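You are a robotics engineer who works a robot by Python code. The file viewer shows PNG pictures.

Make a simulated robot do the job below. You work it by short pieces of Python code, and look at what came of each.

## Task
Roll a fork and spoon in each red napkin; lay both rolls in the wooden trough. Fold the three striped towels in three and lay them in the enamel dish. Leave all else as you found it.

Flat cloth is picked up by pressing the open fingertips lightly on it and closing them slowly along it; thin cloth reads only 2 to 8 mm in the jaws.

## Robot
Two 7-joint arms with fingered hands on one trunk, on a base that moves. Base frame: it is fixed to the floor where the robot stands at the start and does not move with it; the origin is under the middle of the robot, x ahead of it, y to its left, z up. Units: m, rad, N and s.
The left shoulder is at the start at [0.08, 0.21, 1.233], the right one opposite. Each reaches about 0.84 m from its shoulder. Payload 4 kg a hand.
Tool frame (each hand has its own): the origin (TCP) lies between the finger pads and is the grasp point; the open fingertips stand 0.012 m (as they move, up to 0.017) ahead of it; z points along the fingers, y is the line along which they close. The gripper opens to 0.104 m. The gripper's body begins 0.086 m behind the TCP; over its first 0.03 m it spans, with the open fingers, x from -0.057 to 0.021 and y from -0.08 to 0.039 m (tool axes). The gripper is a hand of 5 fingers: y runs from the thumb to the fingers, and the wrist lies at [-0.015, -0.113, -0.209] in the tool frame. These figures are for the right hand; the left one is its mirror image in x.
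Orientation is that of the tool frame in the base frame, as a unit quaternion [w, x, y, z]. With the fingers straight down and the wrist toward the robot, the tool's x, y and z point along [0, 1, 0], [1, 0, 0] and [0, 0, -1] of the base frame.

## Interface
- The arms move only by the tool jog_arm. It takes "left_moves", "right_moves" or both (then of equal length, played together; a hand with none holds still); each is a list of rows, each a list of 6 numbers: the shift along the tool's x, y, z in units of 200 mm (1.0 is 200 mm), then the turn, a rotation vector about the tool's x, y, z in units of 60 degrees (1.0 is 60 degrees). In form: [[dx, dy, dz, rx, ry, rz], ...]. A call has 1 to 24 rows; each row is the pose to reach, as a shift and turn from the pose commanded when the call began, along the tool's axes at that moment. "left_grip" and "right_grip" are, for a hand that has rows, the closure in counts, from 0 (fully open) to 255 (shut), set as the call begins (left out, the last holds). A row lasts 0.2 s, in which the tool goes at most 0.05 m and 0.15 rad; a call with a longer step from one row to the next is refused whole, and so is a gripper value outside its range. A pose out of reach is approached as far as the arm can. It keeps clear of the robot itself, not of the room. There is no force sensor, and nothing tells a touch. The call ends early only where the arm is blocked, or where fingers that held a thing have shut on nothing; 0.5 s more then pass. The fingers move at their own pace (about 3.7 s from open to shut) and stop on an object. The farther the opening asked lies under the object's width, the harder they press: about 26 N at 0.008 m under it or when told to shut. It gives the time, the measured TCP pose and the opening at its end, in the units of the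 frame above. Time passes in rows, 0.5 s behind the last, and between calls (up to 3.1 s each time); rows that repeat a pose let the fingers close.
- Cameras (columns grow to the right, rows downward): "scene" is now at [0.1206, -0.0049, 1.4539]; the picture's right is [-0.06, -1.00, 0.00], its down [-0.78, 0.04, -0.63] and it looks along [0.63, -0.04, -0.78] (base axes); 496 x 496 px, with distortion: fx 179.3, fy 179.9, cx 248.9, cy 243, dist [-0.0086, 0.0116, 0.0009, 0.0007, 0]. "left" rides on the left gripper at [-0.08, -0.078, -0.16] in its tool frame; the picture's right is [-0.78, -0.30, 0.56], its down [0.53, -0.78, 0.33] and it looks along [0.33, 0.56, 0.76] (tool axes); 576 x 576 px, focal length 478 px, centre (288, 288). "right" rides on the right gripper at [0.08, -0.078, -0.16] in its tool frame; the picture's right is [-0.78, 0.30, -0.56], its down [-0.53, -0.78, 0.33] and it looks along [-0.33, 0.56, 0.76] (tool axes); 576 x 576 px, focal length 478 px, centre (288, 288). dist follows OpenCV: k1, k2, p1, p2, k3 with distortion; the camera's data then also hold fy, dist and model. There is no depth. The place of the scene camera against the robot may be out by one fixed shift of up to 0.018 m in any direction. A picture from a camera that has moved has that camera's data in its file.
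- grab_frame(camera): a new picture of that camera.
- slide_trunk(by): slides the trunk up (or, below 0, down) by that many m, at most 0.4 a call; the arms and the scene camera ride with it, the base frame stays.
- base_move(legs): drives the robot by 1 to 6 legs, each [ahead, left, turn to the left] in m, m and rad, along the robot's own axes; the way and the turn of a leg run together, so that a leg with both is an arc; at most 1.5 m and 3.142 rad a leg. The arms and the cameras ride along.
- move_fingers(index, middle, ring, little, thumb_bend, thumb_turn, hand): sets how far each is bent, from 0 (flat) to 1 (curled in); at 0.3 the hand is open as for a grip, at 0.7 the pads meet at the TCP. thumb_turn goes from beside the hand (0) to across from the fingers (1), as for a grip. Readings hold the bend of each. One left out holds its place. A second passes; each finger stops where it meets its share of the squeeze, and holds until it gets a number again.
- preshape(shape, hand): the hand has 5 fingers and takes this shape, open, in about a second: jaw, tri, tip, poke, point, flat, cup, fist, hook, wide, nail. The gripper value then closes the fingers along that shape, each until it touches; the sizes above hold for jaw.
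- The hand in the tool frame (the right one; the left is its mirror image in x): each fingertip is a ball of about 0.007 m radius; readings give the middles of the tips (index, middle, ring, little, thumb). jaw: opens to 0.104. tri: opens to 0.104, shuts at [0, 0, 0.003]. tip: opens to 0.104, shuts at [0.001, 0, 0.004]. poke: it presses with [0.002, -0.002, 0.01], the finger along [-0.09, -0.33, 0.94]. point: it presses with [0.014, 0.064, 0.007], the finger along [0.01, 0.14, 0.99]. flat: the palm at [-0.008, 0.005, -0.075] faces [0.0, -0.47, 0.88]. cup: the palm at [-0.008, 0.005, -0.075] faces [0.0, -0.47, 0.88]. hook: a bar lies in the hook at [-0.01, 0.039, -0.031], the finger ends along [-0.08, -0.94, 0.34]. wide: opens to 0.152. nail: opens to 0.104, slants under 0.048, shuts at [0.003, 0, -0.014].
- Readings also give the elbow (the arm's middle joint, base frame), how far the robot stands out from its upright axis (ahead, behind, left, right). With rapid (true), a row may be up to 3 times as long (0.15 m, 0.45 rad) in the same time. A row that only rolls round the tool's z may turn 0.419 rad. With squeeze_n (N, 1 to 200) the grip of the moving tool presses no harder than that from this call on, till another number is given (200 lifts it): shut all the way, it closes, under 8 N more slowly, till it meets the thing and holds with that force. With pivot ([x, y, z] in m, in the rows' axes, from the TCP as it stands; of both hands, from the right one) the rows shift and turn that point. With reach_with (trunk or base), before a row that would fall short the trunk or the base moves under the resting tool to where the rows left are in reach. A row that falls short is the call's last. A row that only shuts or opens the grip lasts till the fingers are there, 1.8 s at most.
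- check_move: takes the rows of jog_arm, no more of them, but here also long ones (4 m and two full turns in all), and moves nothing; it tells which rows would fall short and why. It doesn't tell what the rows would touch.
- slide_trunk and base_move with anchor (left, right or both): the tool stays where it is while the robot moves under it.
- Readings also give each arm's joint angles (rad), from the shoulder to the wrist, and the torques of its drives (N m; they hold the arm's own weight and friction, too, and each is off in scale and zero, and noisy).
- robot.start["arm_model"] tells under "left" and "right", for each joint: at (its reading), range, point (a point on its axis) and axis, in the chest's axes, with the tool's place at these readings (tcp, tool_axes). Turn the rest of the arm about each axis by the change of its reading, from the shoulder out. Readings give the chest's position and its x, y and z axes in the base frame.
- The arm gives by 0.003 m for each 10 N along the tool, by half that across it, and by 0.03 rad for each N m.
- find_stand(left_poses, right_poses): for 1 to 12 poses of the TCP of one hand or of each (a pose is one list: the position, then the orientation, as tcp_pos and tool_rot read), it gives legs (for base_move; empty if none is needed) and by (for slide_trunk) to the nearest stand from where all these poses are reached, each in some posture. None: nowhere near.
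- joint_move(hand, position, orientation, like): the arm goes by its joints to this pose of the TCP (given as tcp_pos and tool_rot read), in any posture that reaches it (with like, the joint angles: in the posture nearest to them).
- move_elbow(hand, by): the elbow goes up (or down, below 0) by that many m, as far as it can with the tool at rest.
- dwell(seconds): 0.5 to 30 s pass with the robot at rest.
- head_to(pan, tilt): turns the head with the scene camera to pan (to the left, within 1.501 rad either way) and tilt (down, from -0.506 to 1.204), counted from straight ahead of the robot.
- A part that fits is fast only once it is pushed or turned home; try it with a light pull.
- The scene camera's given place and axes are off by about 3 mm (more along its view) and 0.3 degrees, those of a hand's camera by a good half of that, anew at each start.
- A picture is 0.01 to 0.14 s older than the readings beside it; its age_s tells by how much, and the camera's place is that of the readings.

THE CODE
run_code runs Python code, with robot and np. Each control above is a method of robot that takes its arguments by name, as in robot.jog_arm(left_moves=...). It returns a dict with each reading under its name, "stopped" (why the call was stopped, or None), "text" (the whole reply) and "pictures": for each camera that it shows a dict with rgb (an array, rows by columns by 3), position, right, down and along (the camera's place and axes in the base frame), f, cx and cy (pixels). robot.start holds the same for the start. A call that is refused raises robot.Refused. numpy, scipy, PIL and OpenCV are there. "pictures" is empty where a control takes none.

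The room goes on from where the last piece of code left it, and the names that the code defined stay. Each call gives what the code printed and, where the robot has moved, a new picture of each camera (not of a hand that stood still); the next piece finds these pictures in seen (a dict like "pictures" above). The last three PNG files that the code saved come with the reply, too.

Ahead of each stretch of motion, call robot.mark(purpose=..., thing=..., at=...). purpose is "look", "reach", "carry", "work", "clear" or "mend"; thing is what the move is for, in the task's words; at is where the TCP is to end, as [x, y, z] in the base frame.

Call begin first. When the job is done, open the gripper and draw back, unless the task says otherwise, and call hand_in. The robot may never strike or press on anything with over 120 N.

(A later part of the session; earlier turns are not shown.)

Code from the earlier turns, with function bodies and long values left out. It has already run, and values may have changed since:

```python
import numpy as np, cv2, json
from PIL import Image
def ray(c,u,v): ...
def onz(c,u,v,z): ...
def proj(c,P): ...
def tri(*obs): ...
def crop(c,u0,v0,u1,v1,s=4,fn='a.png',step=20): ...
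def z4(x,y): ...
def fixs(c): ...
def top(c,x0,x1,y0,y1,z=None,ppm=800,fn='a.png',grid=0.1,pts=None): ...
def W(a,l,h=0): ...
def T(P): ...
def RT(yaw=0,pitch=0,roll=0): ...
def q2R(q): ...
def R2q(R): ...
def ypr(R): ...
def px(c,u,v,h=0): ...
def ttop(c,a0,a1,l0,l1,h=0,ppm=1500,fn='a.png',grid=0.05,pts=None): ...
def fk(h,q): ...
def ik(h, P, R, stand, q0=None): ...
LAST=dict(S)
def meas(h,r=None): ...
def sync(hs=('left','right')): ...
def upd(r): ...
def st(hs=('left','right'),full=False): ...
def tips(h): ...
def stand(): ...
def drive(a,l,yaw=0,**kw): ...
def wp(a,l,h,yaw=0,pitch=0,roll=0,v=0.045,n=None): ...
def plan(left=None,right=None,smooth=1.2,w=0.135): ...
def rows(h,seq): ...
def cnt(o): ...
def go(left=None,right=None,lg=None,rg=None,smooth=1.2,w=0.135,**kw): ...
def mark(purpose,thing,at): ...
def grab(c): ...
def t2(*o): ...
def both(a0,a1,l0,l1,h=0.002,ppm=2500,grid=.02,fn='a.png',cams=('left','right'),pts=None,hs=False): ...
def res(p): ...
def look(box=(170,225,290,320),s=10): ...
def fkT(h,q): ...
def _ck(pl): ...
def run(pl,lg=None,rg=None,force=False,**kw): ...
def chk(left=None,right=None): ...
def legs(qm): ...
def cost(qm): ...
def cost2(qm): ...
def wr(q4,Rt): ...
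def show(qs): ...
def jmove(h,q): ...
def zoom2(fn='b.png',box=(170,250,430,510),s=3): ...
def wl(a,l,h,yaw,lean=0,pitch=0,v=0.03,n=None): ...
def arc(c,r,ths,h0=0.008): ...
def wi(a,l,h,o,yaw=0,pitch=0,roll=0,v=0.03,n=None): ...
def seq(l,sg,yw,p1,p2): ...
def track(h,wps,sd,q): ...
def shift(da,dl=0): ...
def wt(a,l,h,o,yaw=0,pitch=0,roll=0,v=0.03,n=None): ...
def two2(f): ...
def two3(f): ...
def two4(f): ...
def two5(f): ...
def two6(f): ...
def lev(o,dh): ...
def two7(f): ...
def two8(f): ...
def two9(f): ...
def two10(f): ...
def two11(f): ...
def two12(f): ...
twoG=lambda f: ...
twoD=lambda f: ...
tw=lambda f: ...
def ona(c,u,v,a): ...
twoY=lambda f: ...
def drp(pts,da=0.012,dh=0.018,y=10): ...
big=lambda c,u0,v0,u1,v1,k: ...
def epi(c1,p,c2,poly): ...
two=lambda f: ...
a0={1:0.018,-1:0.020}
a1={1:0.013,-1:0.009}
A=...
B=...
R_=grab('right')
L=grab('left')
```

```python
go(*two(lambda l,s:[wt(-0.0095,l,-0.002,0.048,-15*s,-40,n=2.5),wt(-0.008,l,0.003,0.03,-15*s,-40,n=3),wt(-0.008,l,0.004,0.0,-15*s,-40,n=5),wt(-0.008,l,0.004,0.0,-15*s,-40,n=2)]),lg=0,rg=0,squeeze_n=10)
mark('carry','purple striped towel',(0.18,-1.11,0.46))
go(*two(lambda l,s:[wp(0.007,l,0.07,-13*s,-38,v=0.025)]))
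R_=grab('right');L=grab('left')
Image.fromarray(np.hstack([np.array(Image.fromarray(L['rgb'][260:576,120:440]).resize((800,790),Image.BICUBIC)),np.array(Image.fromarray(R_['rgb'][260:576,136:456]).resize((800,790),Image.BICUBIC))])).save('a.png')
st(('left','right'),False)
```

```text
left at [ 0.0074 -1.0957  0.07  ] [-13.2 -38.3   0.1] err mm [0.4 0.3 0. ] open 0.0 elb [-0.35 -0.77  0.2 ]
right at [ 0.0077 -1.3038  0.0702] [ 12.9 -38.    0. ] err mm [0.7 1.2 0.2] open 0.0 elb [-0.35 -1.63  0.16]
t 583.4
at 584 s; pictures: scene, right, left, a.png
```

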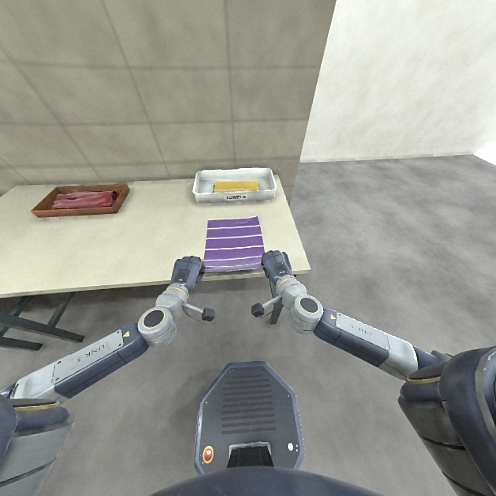

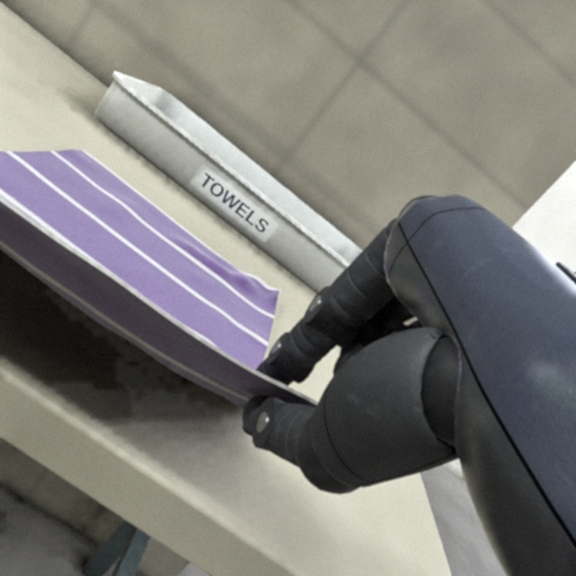

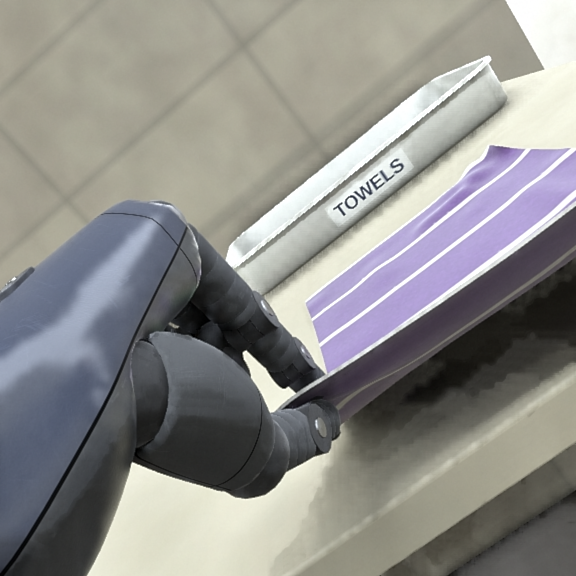

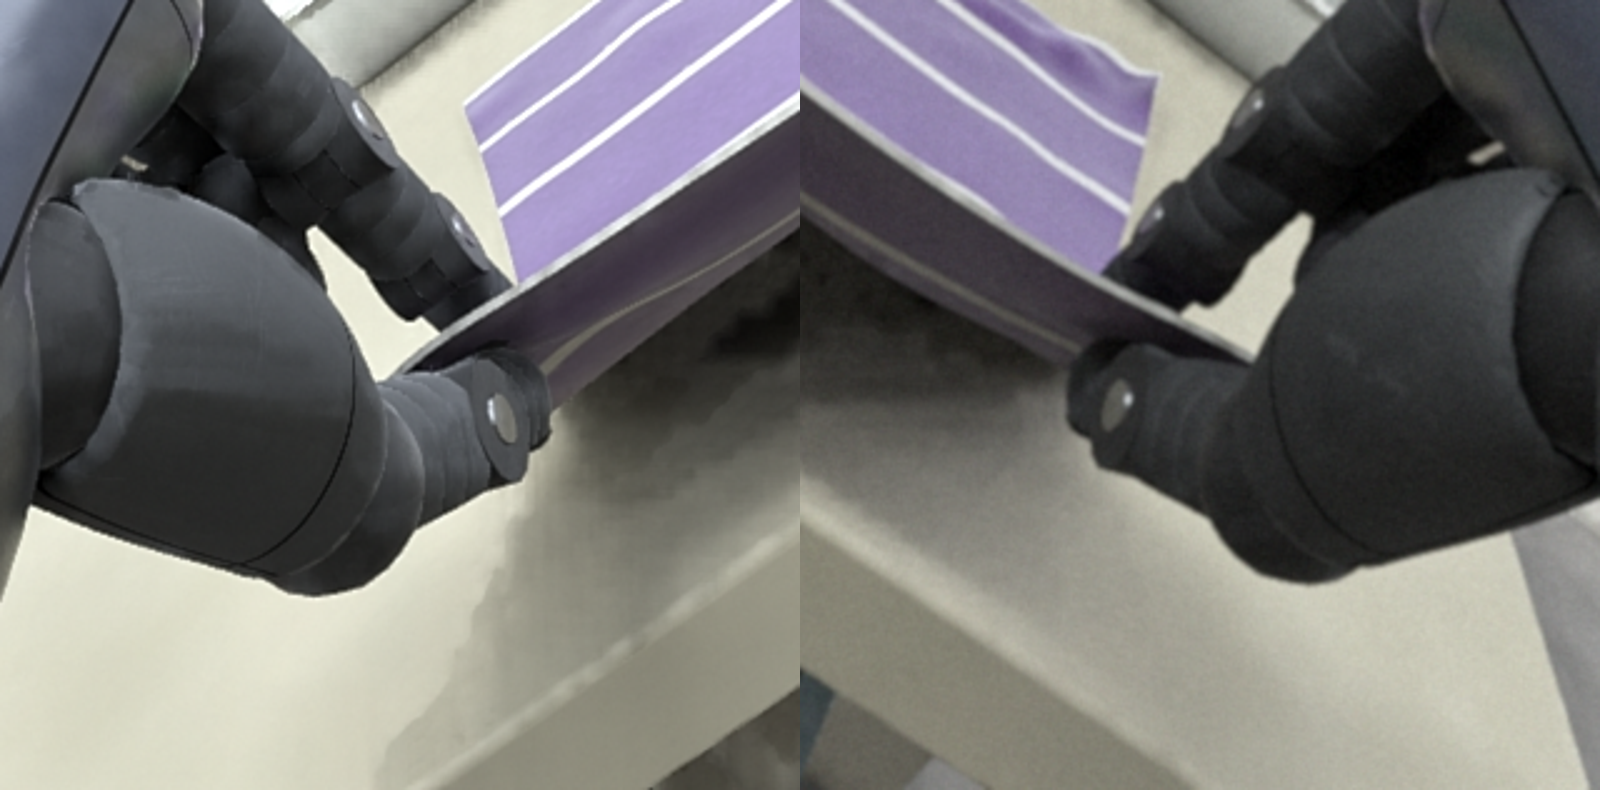

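```python
go([wp(0.10,-1.107,0.22,-12,-33,v=0.04),wp(0.195,-1.119,0.46,-10,-28,v=0.04)],[wp(0.10,-1.316,0.22,12,-33,v=0.04),wp(0.195,-1.328,0.46,10,-28,v=0.04)])
s=grab('scene');L=grab('left');R_=grab('right')
crop(s,150,60,330,270,4,'b.png')
st(('left','right'),False)
```

```text
left at [ 0.1954 -1.1183  0.4599] [ -9.9 -27.8  -0. ] err mm [ 0.4  0.7 -0.1] open 0.0 elb [-0.13 -0.84  0.45]
right at [ 0.1954 -1.3262  0.4597] [ 10.1 -28.    0. ] err mm [ 0.4  1.8 -0.3] open 0.0 elb [-0.13 -1.58  0.42]
t 586.8
at 589 s; pictures: scene, right, left, b.png
```

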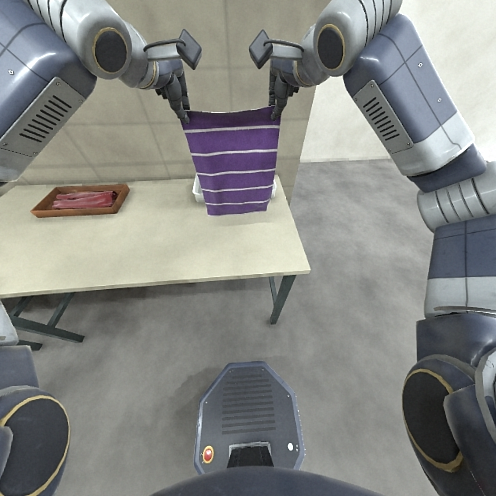

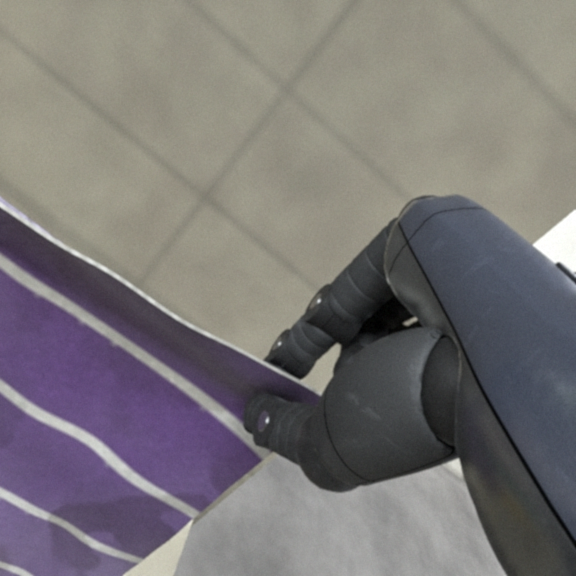

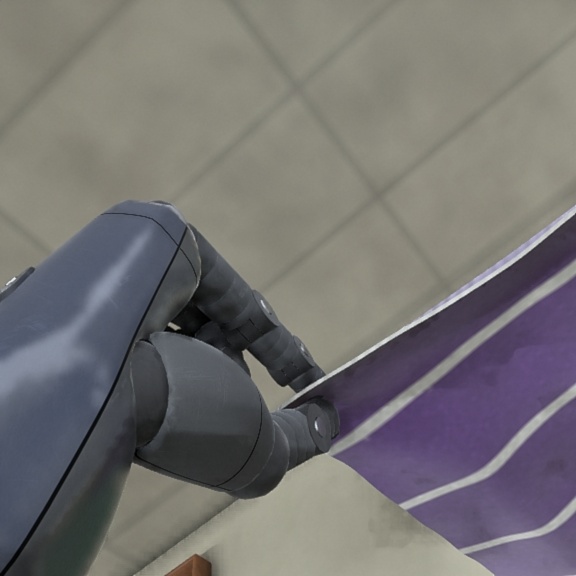

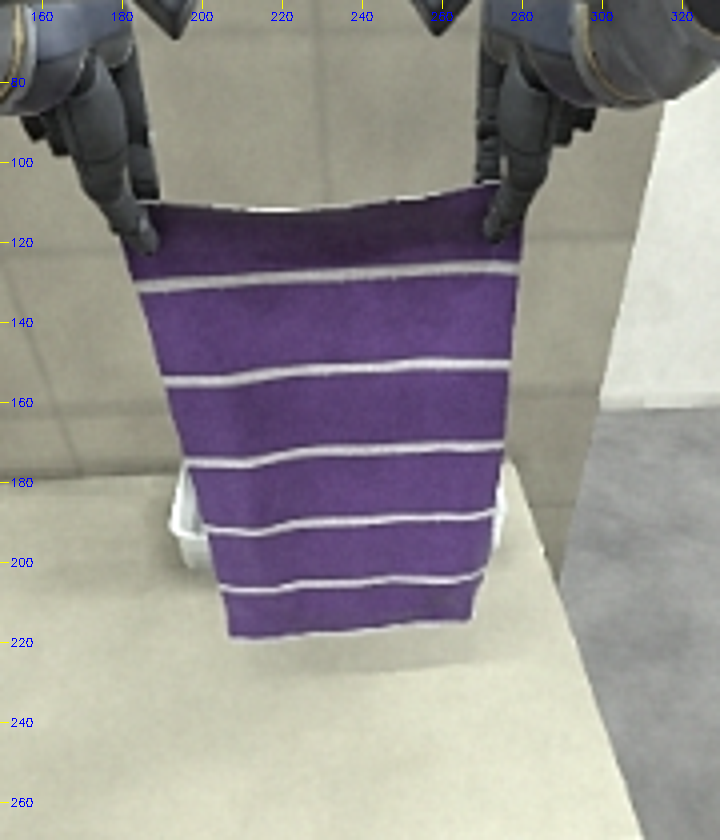

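```python
for nm,a,b in [('R1',(R_,262,454),(s,278.7,125.8)),('R2',(R_,194,516),(s,276.7,150)),('R3',(R_,140,563),(s,275,170.3)),('L1',(L,331,452),(s,183.7,130.8)),('L2',(L,402,506),(s,189.7,154.2)),('L3',(L,460,551),(s,195,174.7))]:
    print(nm,t2(a,b))
for nm,uv in dict(BL=(206.5,219),BR=(267,214.7)).items():
    print(nm,[ona(s,*uv,a).round(3) for a in (0.19,0.2,0.21)])
mark('carry','purple striped towel',(0.47,-1.119,0.46))
drive(-0.182,-1.215)
st(('left','right'),False)
s=grab('scene')
a=ttop(s,0.38,0.72,-1.5,-0.95,0.06,1500,None,0.02);b=ttop(s,0.38,0.72,-1.5,-0.95,0.022,1500,None,0.02)
Image.fromarray(np.vstack([a,b])).save('a.png')
```

```text
R1 (array([ 0.1919, -1.3457,  0.4251]), [0.0006, 0.0006])
R2 (array([ 0.1969, -1.3495,  0.3628]), [0.0001, 0.0001])
R3 (array([ 0.2037, -1.3535,  0.2974]), [0.0001, 0.0001])
L1 (array([ 0.1942, -1.1044,  0.4198]), [0.0002, 0.0002])
L2 (array([ 0.1997, -1.1042,  0.3588]), [0.0011, 0.0011])
L3 (array([ 0.206 , -1.1038,  0.2928]), [0.0019, 0.0019])
BL [array([ 0.19 , -1.107,  0.119]), array([ 0.2  , -1.105,  0.109]), array([ 0.21 , -1.102,  0.1  ])]
BR [array([ 0.19 , -1.34 ,  0.124]), array([ 0.2  , -1.342,  0.114]), array([ 0.21 , -1.344,  0.105])]
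stand [-0.1869 -1.2125  1.2283  0.4011]
left at [ 0.4605 -1.0981  0.4591] [ -8.3 -27.9  -0. ] err mm [0. 0. 0.] open 0.0 elb [ 0.14 -0.84  0.42]
right at [ 0.4668 -1.306   0.4593] [ 11.7 -27.9   0.1] err mm [0. 0. 0.] open 0.0 elb [ 0.15 -1.57  0.42]
t 593.3
at 594 s; pictures: scene, right, left, a.png
```

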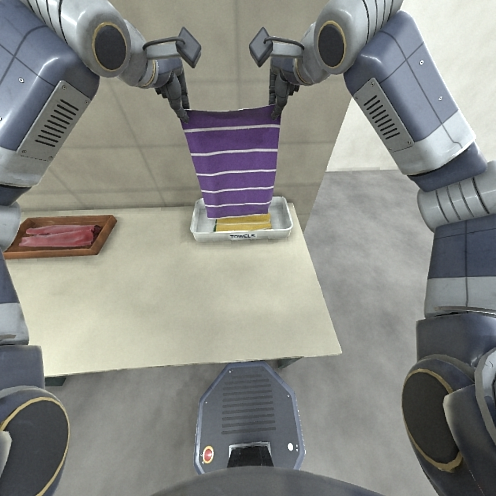

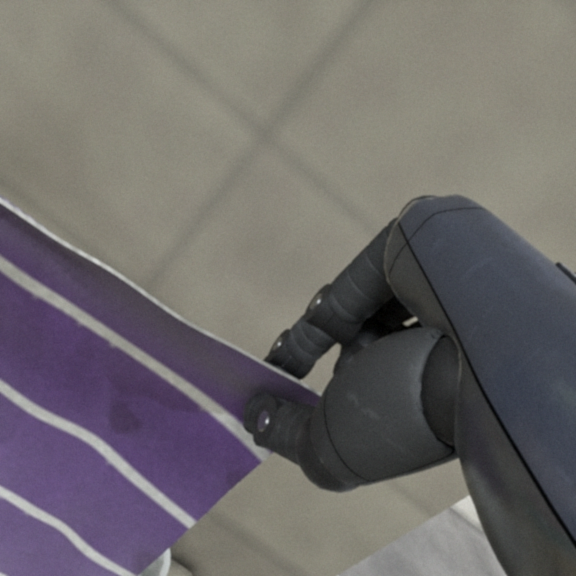

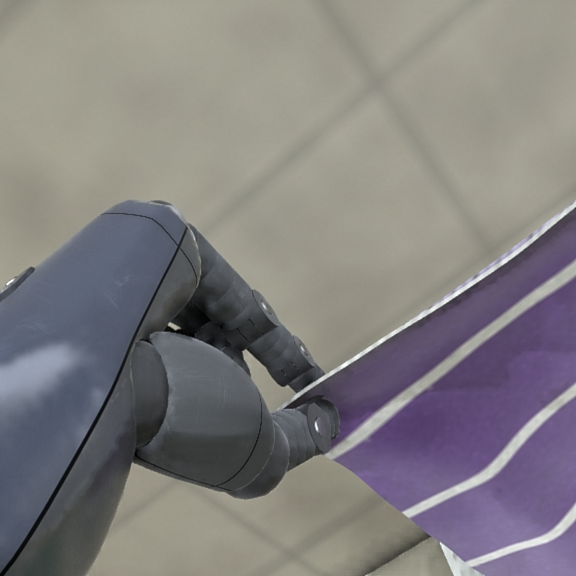

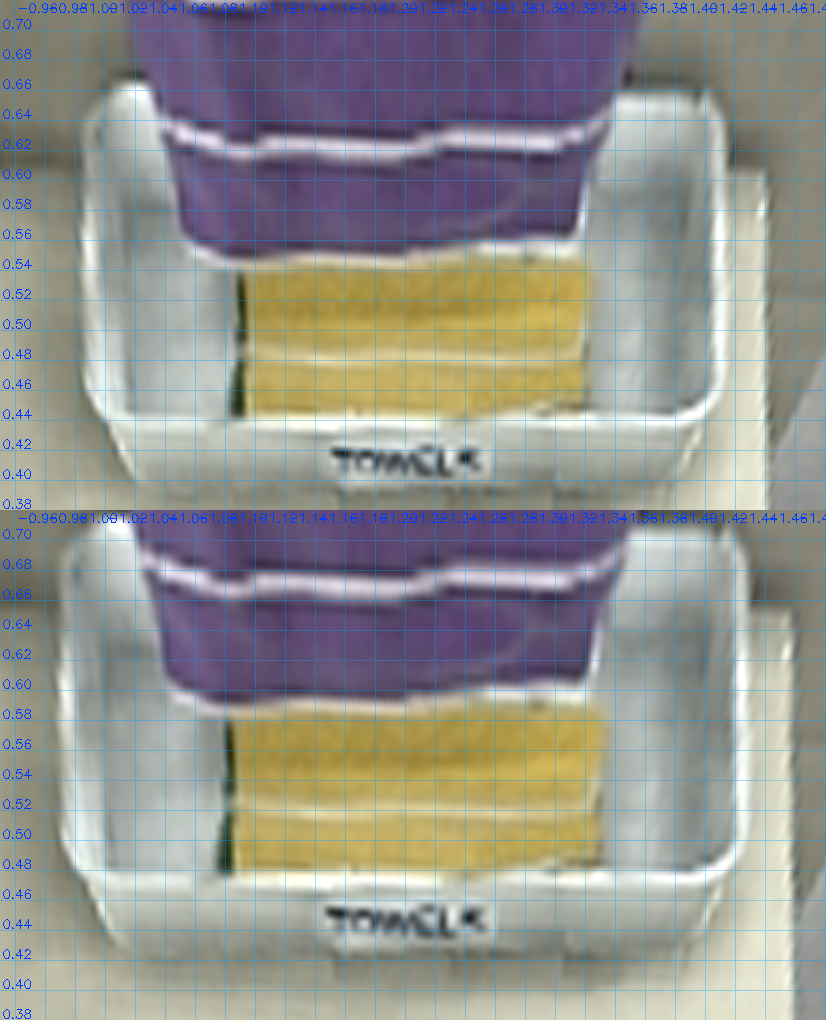

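```python
lL,lR=-1.121,-1.330
def drp2(pts): return [wp(a,lL,h+0.002,-10,p,v=v) for a,h,p,v in pts],[wp(a,lR,h-0.002,10,p,v=v) for a,h,p,v in pts]
P1_=[(0.56,0.435,-28,0.025),(0.597,0.40,-28,0.015),(0.597,0.370,-28,0.012),(0.574,0.358,-25,0.015),(0.496,0.282,-12,0.02)]
P2_=[(0.499,0.267,-12,0.012),(0.606,0.160,-24,0.02),(0.592,0.144,-19,0.012),(0.556,0.105,-5,0.015)]
chk(*drp2(P1_+P2_))
mark('work','purple striped towel',(0.496,lL,0.284))
go(*drp2(P1_))
st(('left','right'),False)
s=grab('scene');L=grab('left');R_=grab('right')
crop(s,170,120,310,260,6,'b.png',10)
```

```text
33 rows: every row is in reach
left at [ 0.496  -1.1214  0.2846] [-10.1 -12.1  -0. ] err mm [-0.  -0.4  0.6] open 0.0 elb [ 0.16 -0.87  0.36]
right at [ 0.4962 -1.3303  0.2804] [  9.8 -12.1  -0.1] err mm [ 0.2 -0.3  0.4] open 0.0 elb [ 0.15 -1.57  0.34]
t 600.5
at 602 s; pictures: scene, right, left, b.png
```

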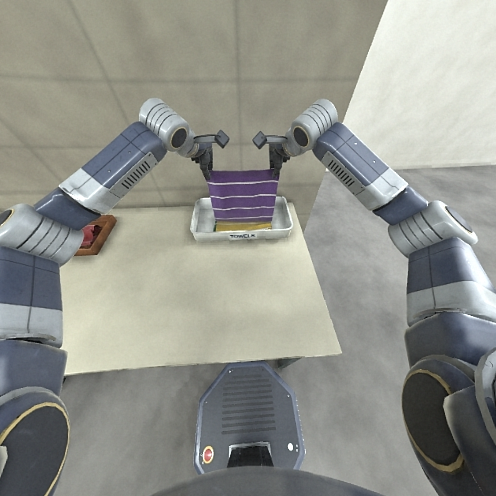

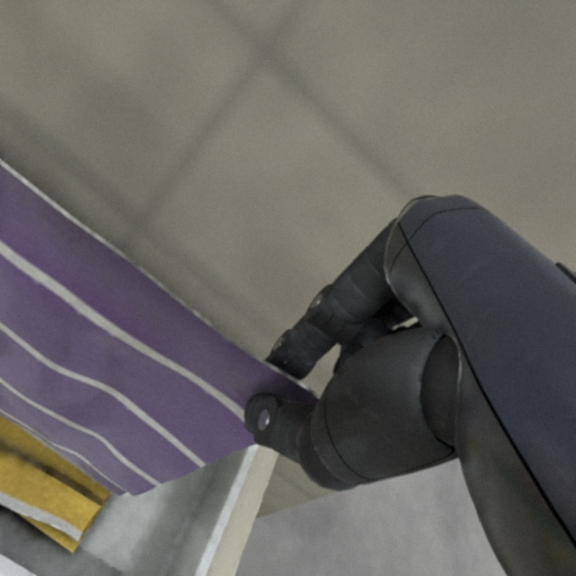

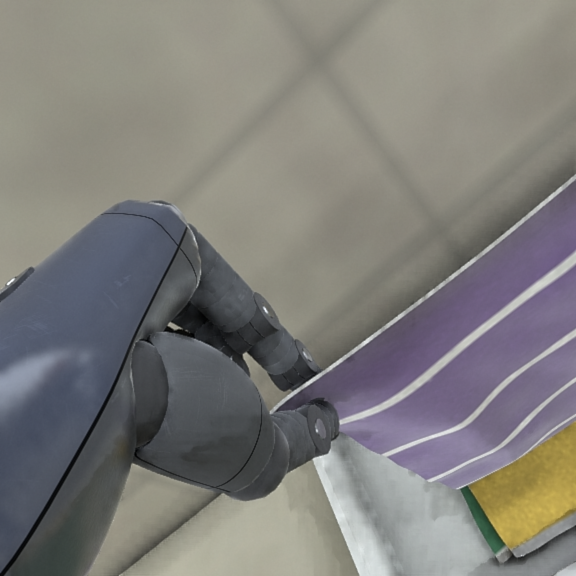

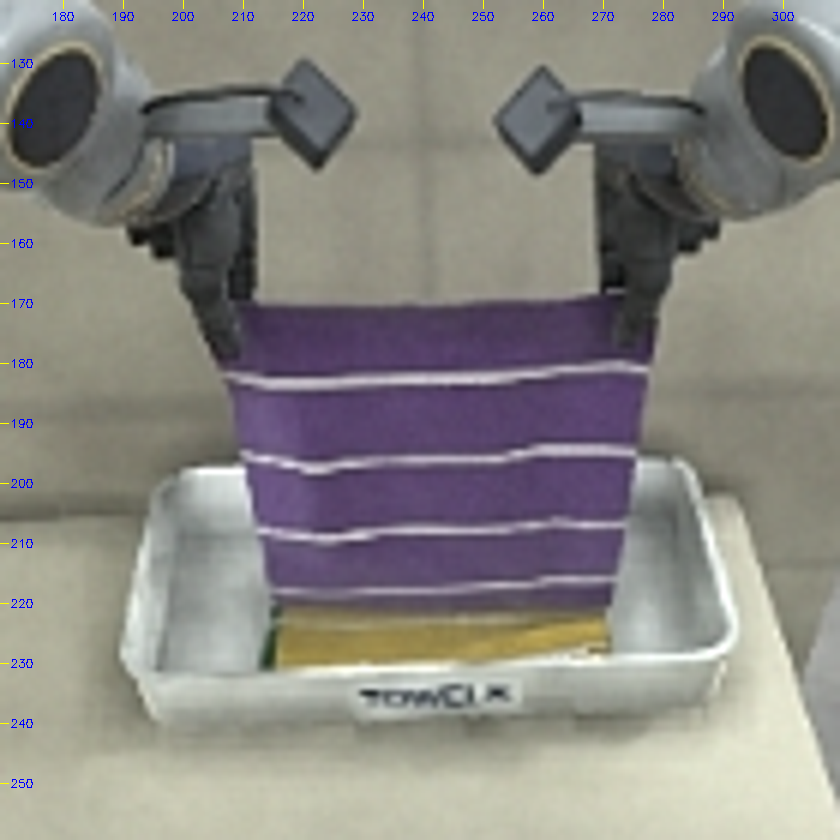

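```python
for nm,a,b in [('R2',(R_,204,465),(s,275.3,194.6)),('R3',(R_,160,484),(s,273.6,206.7)),('R4',(R_,130,494),(s,272,216)),('L2',(L,384,454),(s,209.5,194.7)),('L3',(L,430,480),(s,212,207.7)),('L4',(L,459,488),(s,214.3,217.7))]:
    print(nm,t2(a,b))
Image.fromarray(np.hstack([np.array(Image.fromarray(L['rgb'][376:576,336:576]).resize((840,700),Image.BICUBIC)),np.array(Image.fromarray(R_['rgb'][376:576,0:240]).resize((840,700),Image.BICUBIC))])).save('a.png')
```

```text
R2 (array([ 0.4966, -1.3505,  0.1871]), [0.0007, 0.0007])
R3 (array([ 0.5021, -1.3517,  0.1252]), [0.0009, 0.0009])
R4 (array([ 0.5088, -1.3519,  0.0691]), [0.0009, 0.0009])
L2 (array([ 0.4965, -1.1095,  0.1952]), [0.0011, 0.0011])
L3 (array([ 0.4981, -1.1087,  0.1335]), [0.0011, 0.0011])
L4 (array([ 0.5085, -1.108 ,  0.0709]), [0.0016, 0.0016])
at 602 s; pictures: a.png
```

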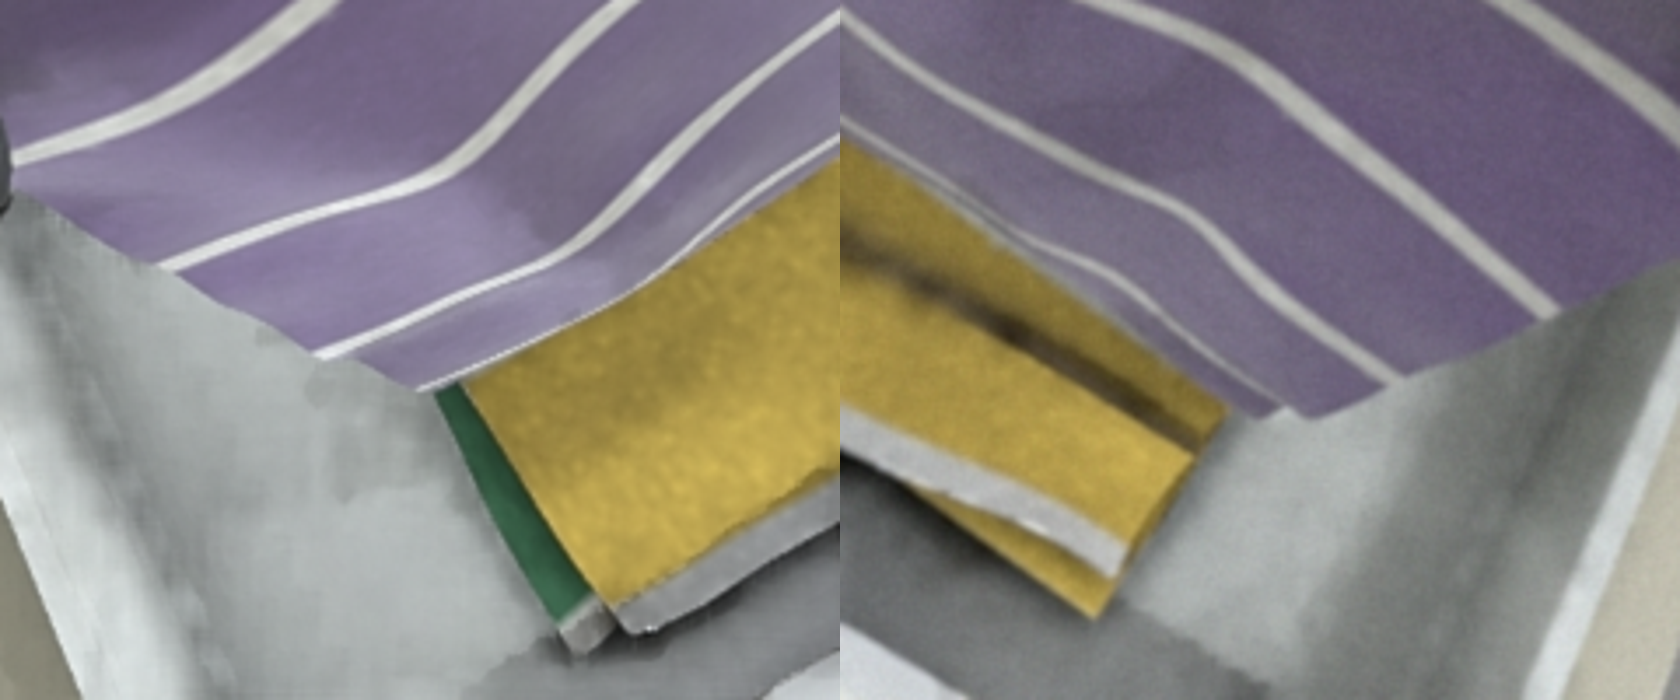

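```python
mark('work','purple striped towel',(0.556,lL,0.107))
go(*drp2(P2_))
st(('left','right'),False)
s=grab('scene');L=grab('left');R_=grab('right')
crop(s,170,150,310,260,6,'b.png',10)
both(0.42,0.68,-1.42,-1.02,0.034,2000,.02,'c.png',hs=True)
```

```text
left at [ 0.5557 -1.1217  0.1068] [-10.1  -5.   -0. ] err mm [-0.3 -0.7 -0.2] open 0.0037 elb [ 0.17 -0.92  0.29]
right at [ 0.5565 -1.33    0.1032] [10.  -5.3 -0. ] err mm [ 0.5 -0.   0.2] open 0.0 elb [ 0.16 -1.52  0.28]
t 605.4
at 605 s; pictures: scene, right, left, b.png, c.png
```

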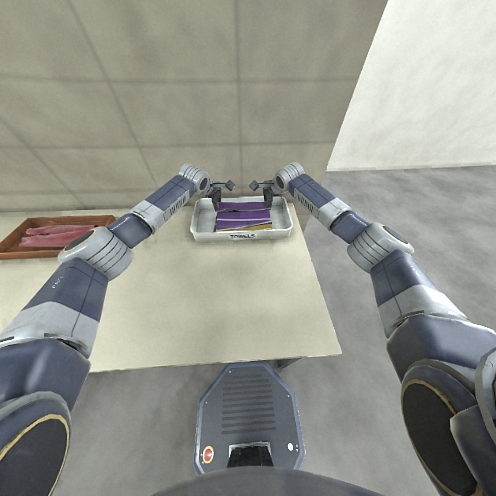

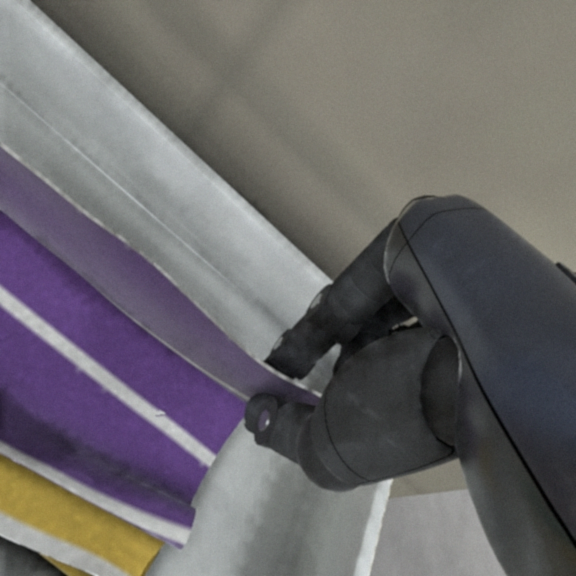

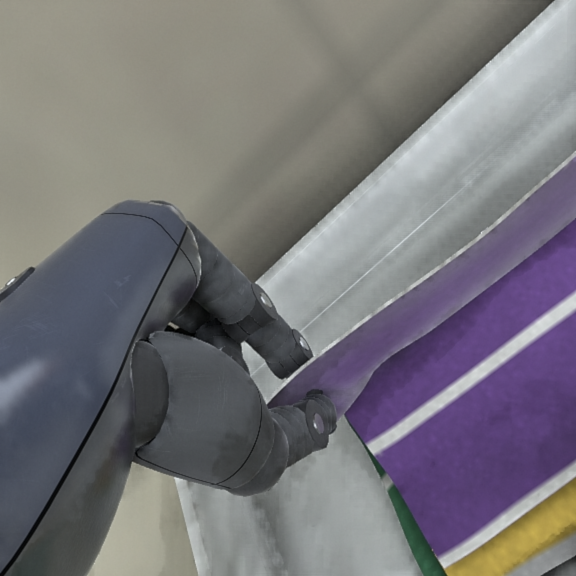

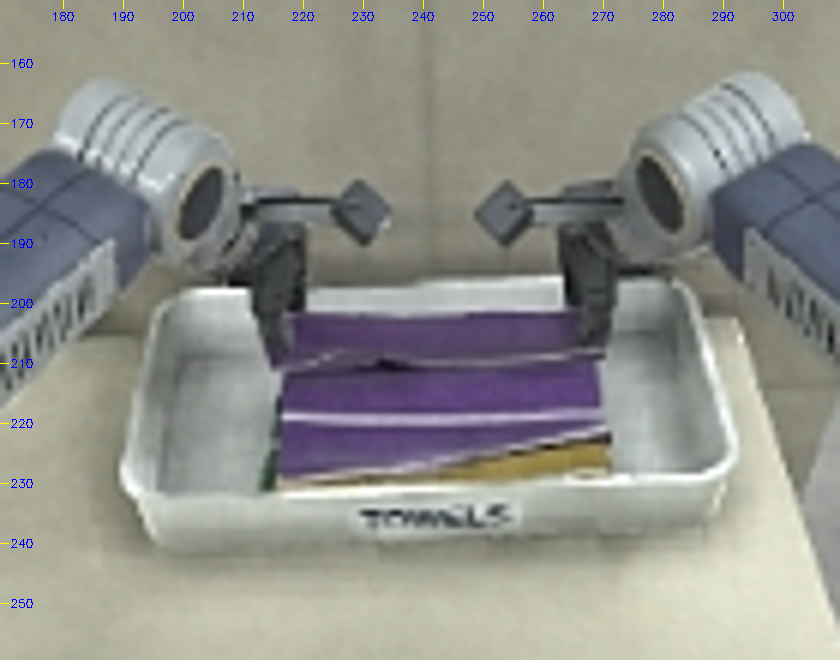

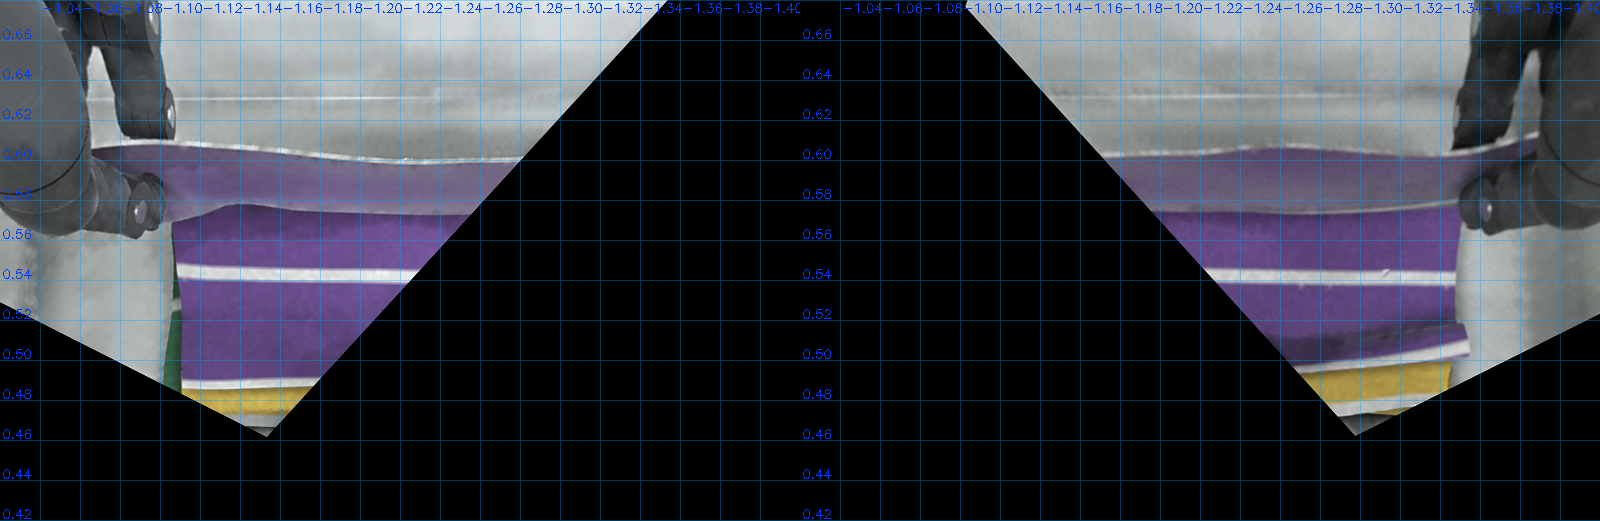

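```python
go([wp(0.532,lL,0.079,-10,-7,v=0.012),wp(0.514,lL,0.056,-10,-14,v=0.012)],[wp(0.533,lR,0.079,10,-7,v=0.012),wp(0.514,lR,0.062,10,-14,v=0.012)])
st(('left','right'),False)
L=grab('left');R_=grab('right')
Image.fromarray(np.hstack([L['rgb'],R_['rgb']])).save('a.png')
mark('clear','purple striped towel',(0.50,lL,0.14))
go([wi(0.520,lL-0.001,0.053,0.036,-10,-3,n=4),wi(0.518,lL,0.085,0.04,-10,0,v=0.02),wp(0.50,lL+0.005,0.14,-10,-8,v=0.04)],[wi(0.520,lR+0.001,0.059,0.036,10,-3,n=4),wi(0.518,lR,0.09,0.04,10,0,v=0.02),wp(0.50,lR-0.005,0.14,10,-8,v=0.04)],lg=0.04,rg=0.04)
both(0.42,0.68,-1.42,-1.02,0.035,2000,.02,'c.png',hs=True)
s=grab('scene');crop(s,170,170,310,260,8,'b.png',10)
```

```text
left at [ 0.5138 -1.1219  0.0563] [-10.1 -14.1  -0.3] err mm [-0.2 -0.9  0.3] open 0.0037 elb [ 0.13 -0.88  0.24]
right at [ 0.5143 -1.3306  0.0627] [  9.9 -14.   -0.1] err mm [ 0.3 -0.6  0.7] open 0.0 elb [ 0.12 -1.56  0.23]
t 607.2
at 610 s; pictures: scene, right, left, a.png, c.png, b.png
```

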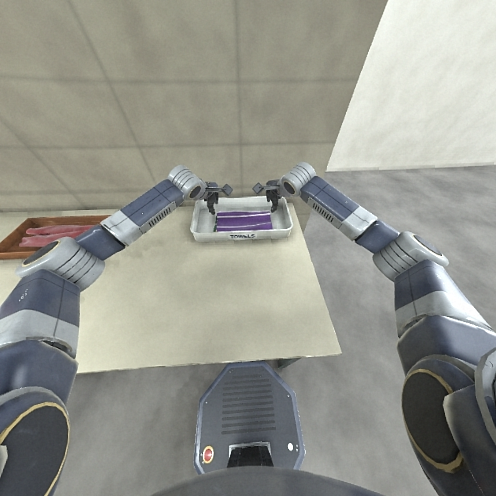

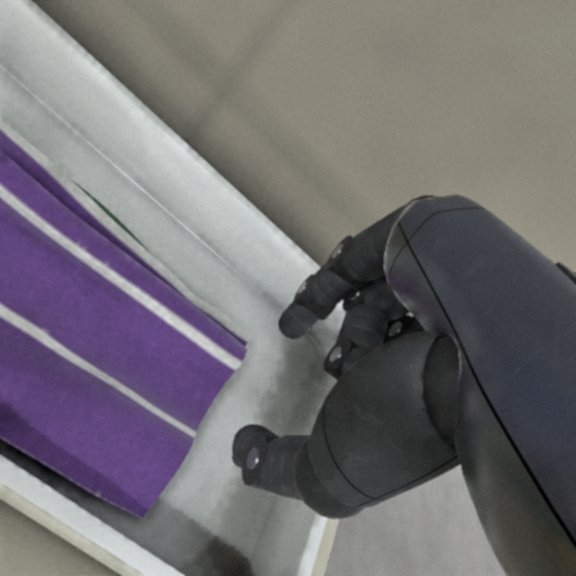

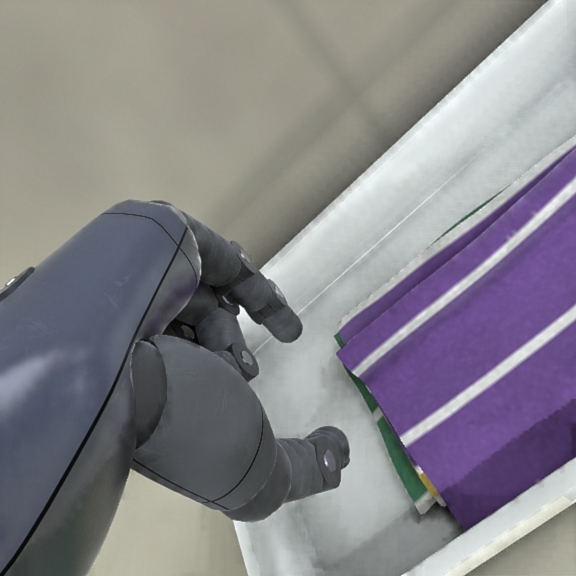

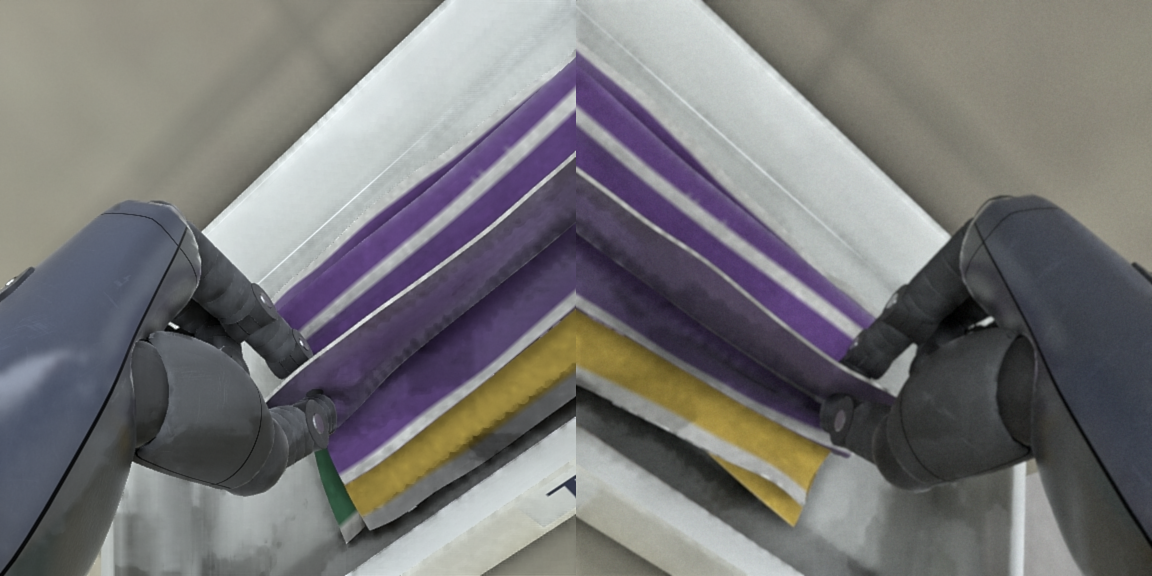

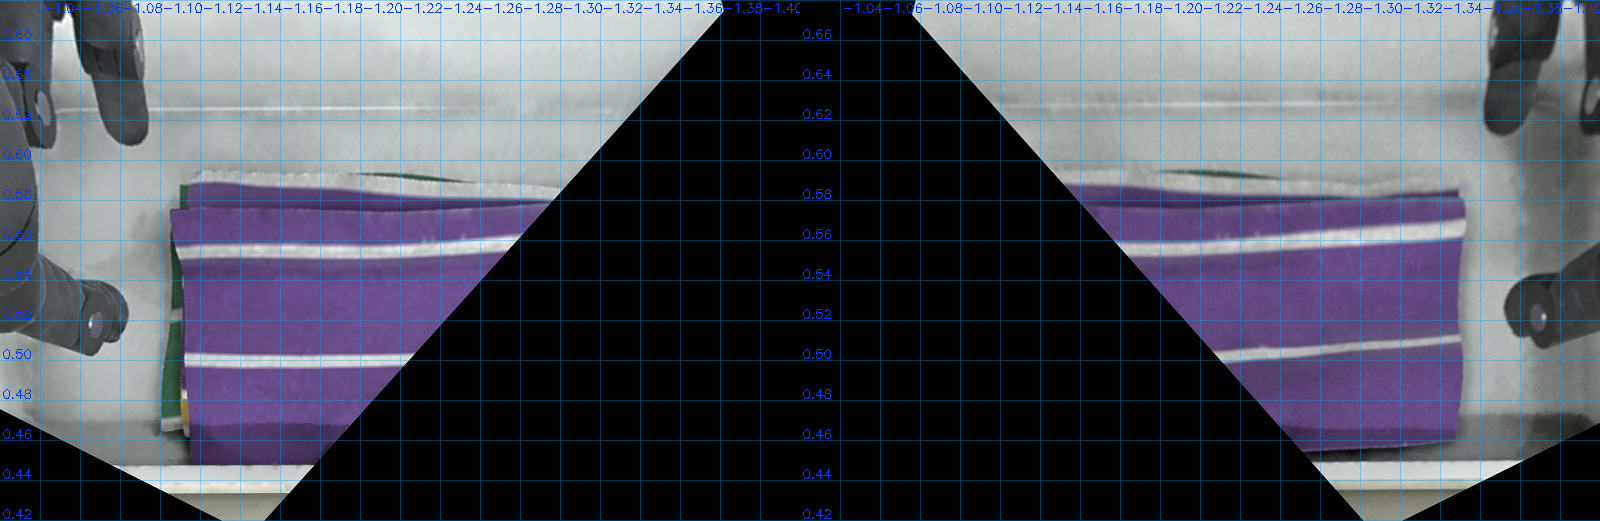

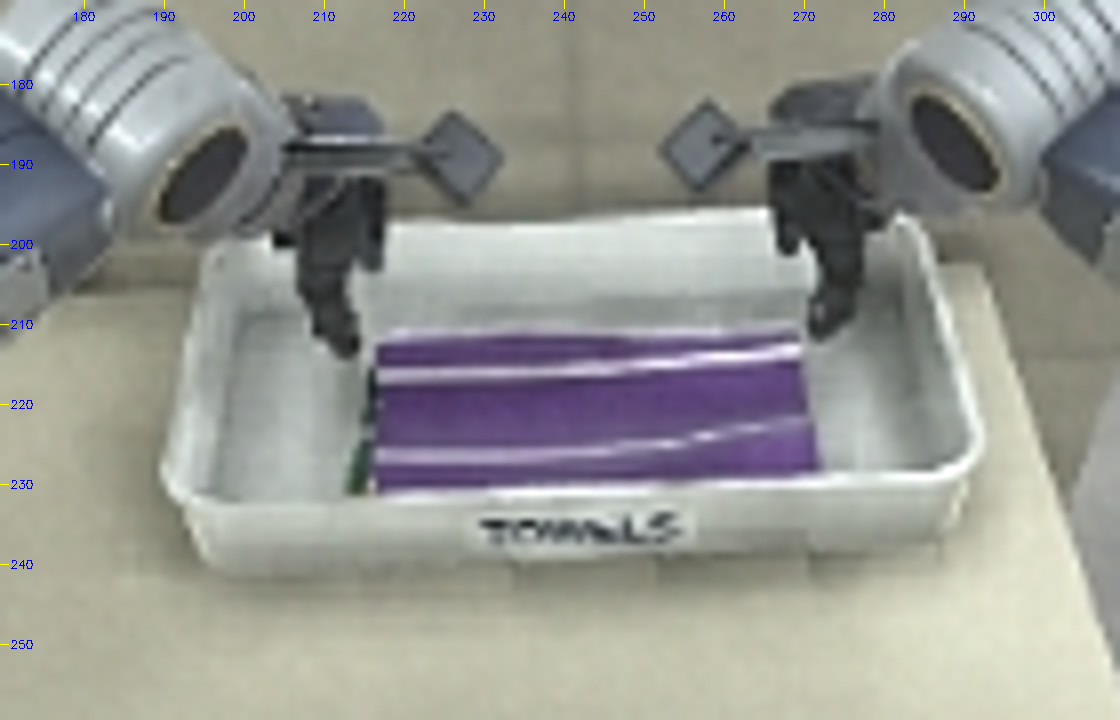

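```python
L=grab('left');R_=grab('right');s=grab('scene')
for nm,a,b in [('L s2',(L,355,372),(s,216.3,216.3)),('L s1',(L,403,441),(s,216.3,226.2)),('L fold',(L,336,354),(s,216.3,212.2)),('R s2',(R_,240,365),(s,269.7,213)),('R s1',(R_,195,434),(s,270.5,221.7)),('R fold',(R_,246,347),(s,269.7,211))]:
    print(nm,t2(a,b))
for h in (0.01,0.02,0.03,0.04): print(h,'R corner',px(R_,141,517,h).round(3),'L last',px(L,464,529,h).round(3),'L bottom edge',px(L,343,319,h).round(3),'R bottom edge',px(R_,248,336,h).round(3))
Image.fromarray(np.hstack([big(L,316,270,576,560,3),big(R_,0,270,260,560,3)])).save('a.png')
print(T(L['position']),T(R_['position']))
```

```text
L s2 (array([ 0.5524, -1.109 ,  0.039 ]), [0.0017, 0.0017])
L s1 (array([ 0.5052, -1.1091,  0.0244]), [0.0009, 0.0009])
L fold (array([ 0.5576, -1.1107,  0.0589]), [0.001, 0.001])
R s2 (array([ 0.5667, -1.352 ,  0.0359]), [0.0007, 0.0007])
R s1 (array([ 0.5114, -1.349 ,  0.0346]), [0.0008, 0.0008])
R fold (array([ 0.5875, -1.3536,  0.0286]), [0.0012, 0.0012])
0.01 R corner [ 0.467 -1.354  0.01 ] L last [ 0.455 -1.11   0.01 ] L bottom edge [ 0.613 -1.116  0.01 ] R bottom edge [ 0.61  -1.355  0.01 ]
0.02 R corner [ 0.465 -1.351  0.02 ] L last [ 0.452 -1.112  0.02 ] L bottom edge [ 0.605 -1.118  0.02 ] R bottom edge [ 0.602 -1.352  0.02 ]
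0.03 R corner [ 0.462 -1.348  0.03 ] L last [ 0.45  -1.115  0.03 ] L bottom edge [ 0.597 -1.121  0.03 ] R bottom edge [ 0.594 -1.349  0.03 ]
0.04 R corner [ 0.459 -1.345  0.04 ] L last [ 0.447 -1.117  0.04 ] L bottom edge [ 0.589 -1.123  0.04 ] R bottom edge [ 0.586 -1.346  0.04 ]
[ 0.3886 -1.1789  0.2891] [ 0.39   -1.2725  0.2875]
at 610 s; pictures: a.png
```

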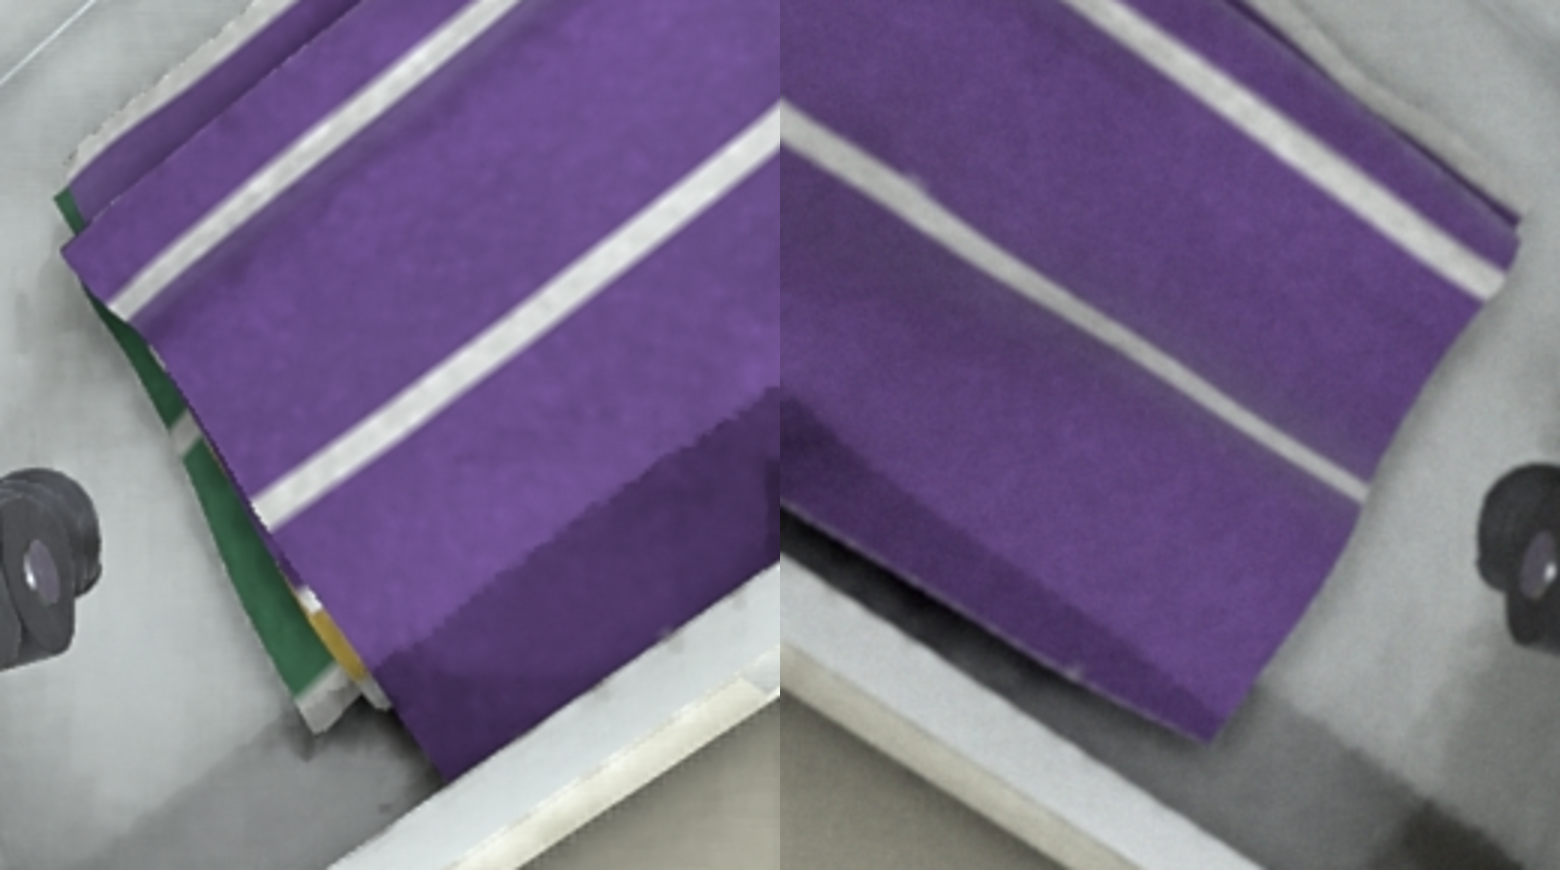

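```python
for h,l,y in (('left',-1.128,-10),('right',-1.332,10)):
    q0=np.array(LAST[h+'_joint angles'])
    for cz in (1.228,1.16,1.10):
        for p in (-4,-8,-12):
            w=wp(0.592,l,0.042,y,p);q,e=ik(h,w['p'],w['R'],(-0.187,-1.2125,cz,0.4),q0)
            print(h,cz,p,q.round(2),round(e,4))
print(LAST['stands out'])
```

```text
left 1.228 -4 [-0.12  1.32 -1.07  0.08  1.04 -0.64  0.03] 0.0334
left 1.228 -8 [-0.05  1.27 -1.15  0.24  0.99 -0.6   0.15] 0.0004
left 1.228 -12 [ 0.03  1.23 -1.24  0.39  0.91 -0.54  0.31] 0.0002
left 1.16 -4 [-0.05  1.4  -1.12  0.25  1.02 -0.8   0.12] 0.0004
left 1.16 -8 [ 0.04  1.35 -1.19  0.42  0.96 -0.76  0.25] 0.0002
left 1.16 -12 [ 0.1   1.32 -1.24  0.55  0.89 -0.7   0.36] 0.0001
left 1.1 -4 [-0.02  1.49 -1.12  0.31  1.02 -0.92  0.14] 0.0003
left 1.1 -8 [ 0.06  1.44 -1.17  0.48  0.97 -0.87  0.26] 0.0002
left 1.1 -12 [ 0.12  1.41 -1.21  0.61  0.92 -0.82  0.35] 0.0001
right 1.228 -4 [-0.02  1.3  -1.04  0.16  1.02 -0.67 -0.02] 0.0006
right 1.228 -8 [ 0.08  1.24 -1.13  0.35  0.96 -0.62  0.12] 0.0003
right 1.228 -12 [ 0.15  1.2  -1.19  0.47  0.89 -0.56  0.24] 0.0002
right 1.16 -4 [ 0.07  1.37 -1.09  0.36  0.99 -0.83  0.1 ] 0.0003
right 1.16 -8 [ 0.15  1.32 -1.14  0.5   0.94 -0.78  0.2 ] 0.0002
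right 1.16 -12 [ 0.21  1.29 -1.19  0.62  0.88 -0.72  0.29] 0.0001
right 1.1 -4 [ 0.09  1.46 -1.08  0.41  1.   -0.95  0.12] 0.0003
right 1.1 -8 [ 0.17  1.42 -1.12  0.55  0.96 -0.9   0.21] 0.0002
right 1.1 -12 [ 0.22  1.38 -1.15  0.67  0.91 -0.84  0.29] 0.0001
[0.73, 0.27, 0.42, 0.43]
at 610 s; pictures: none, as the robot has not moved
```

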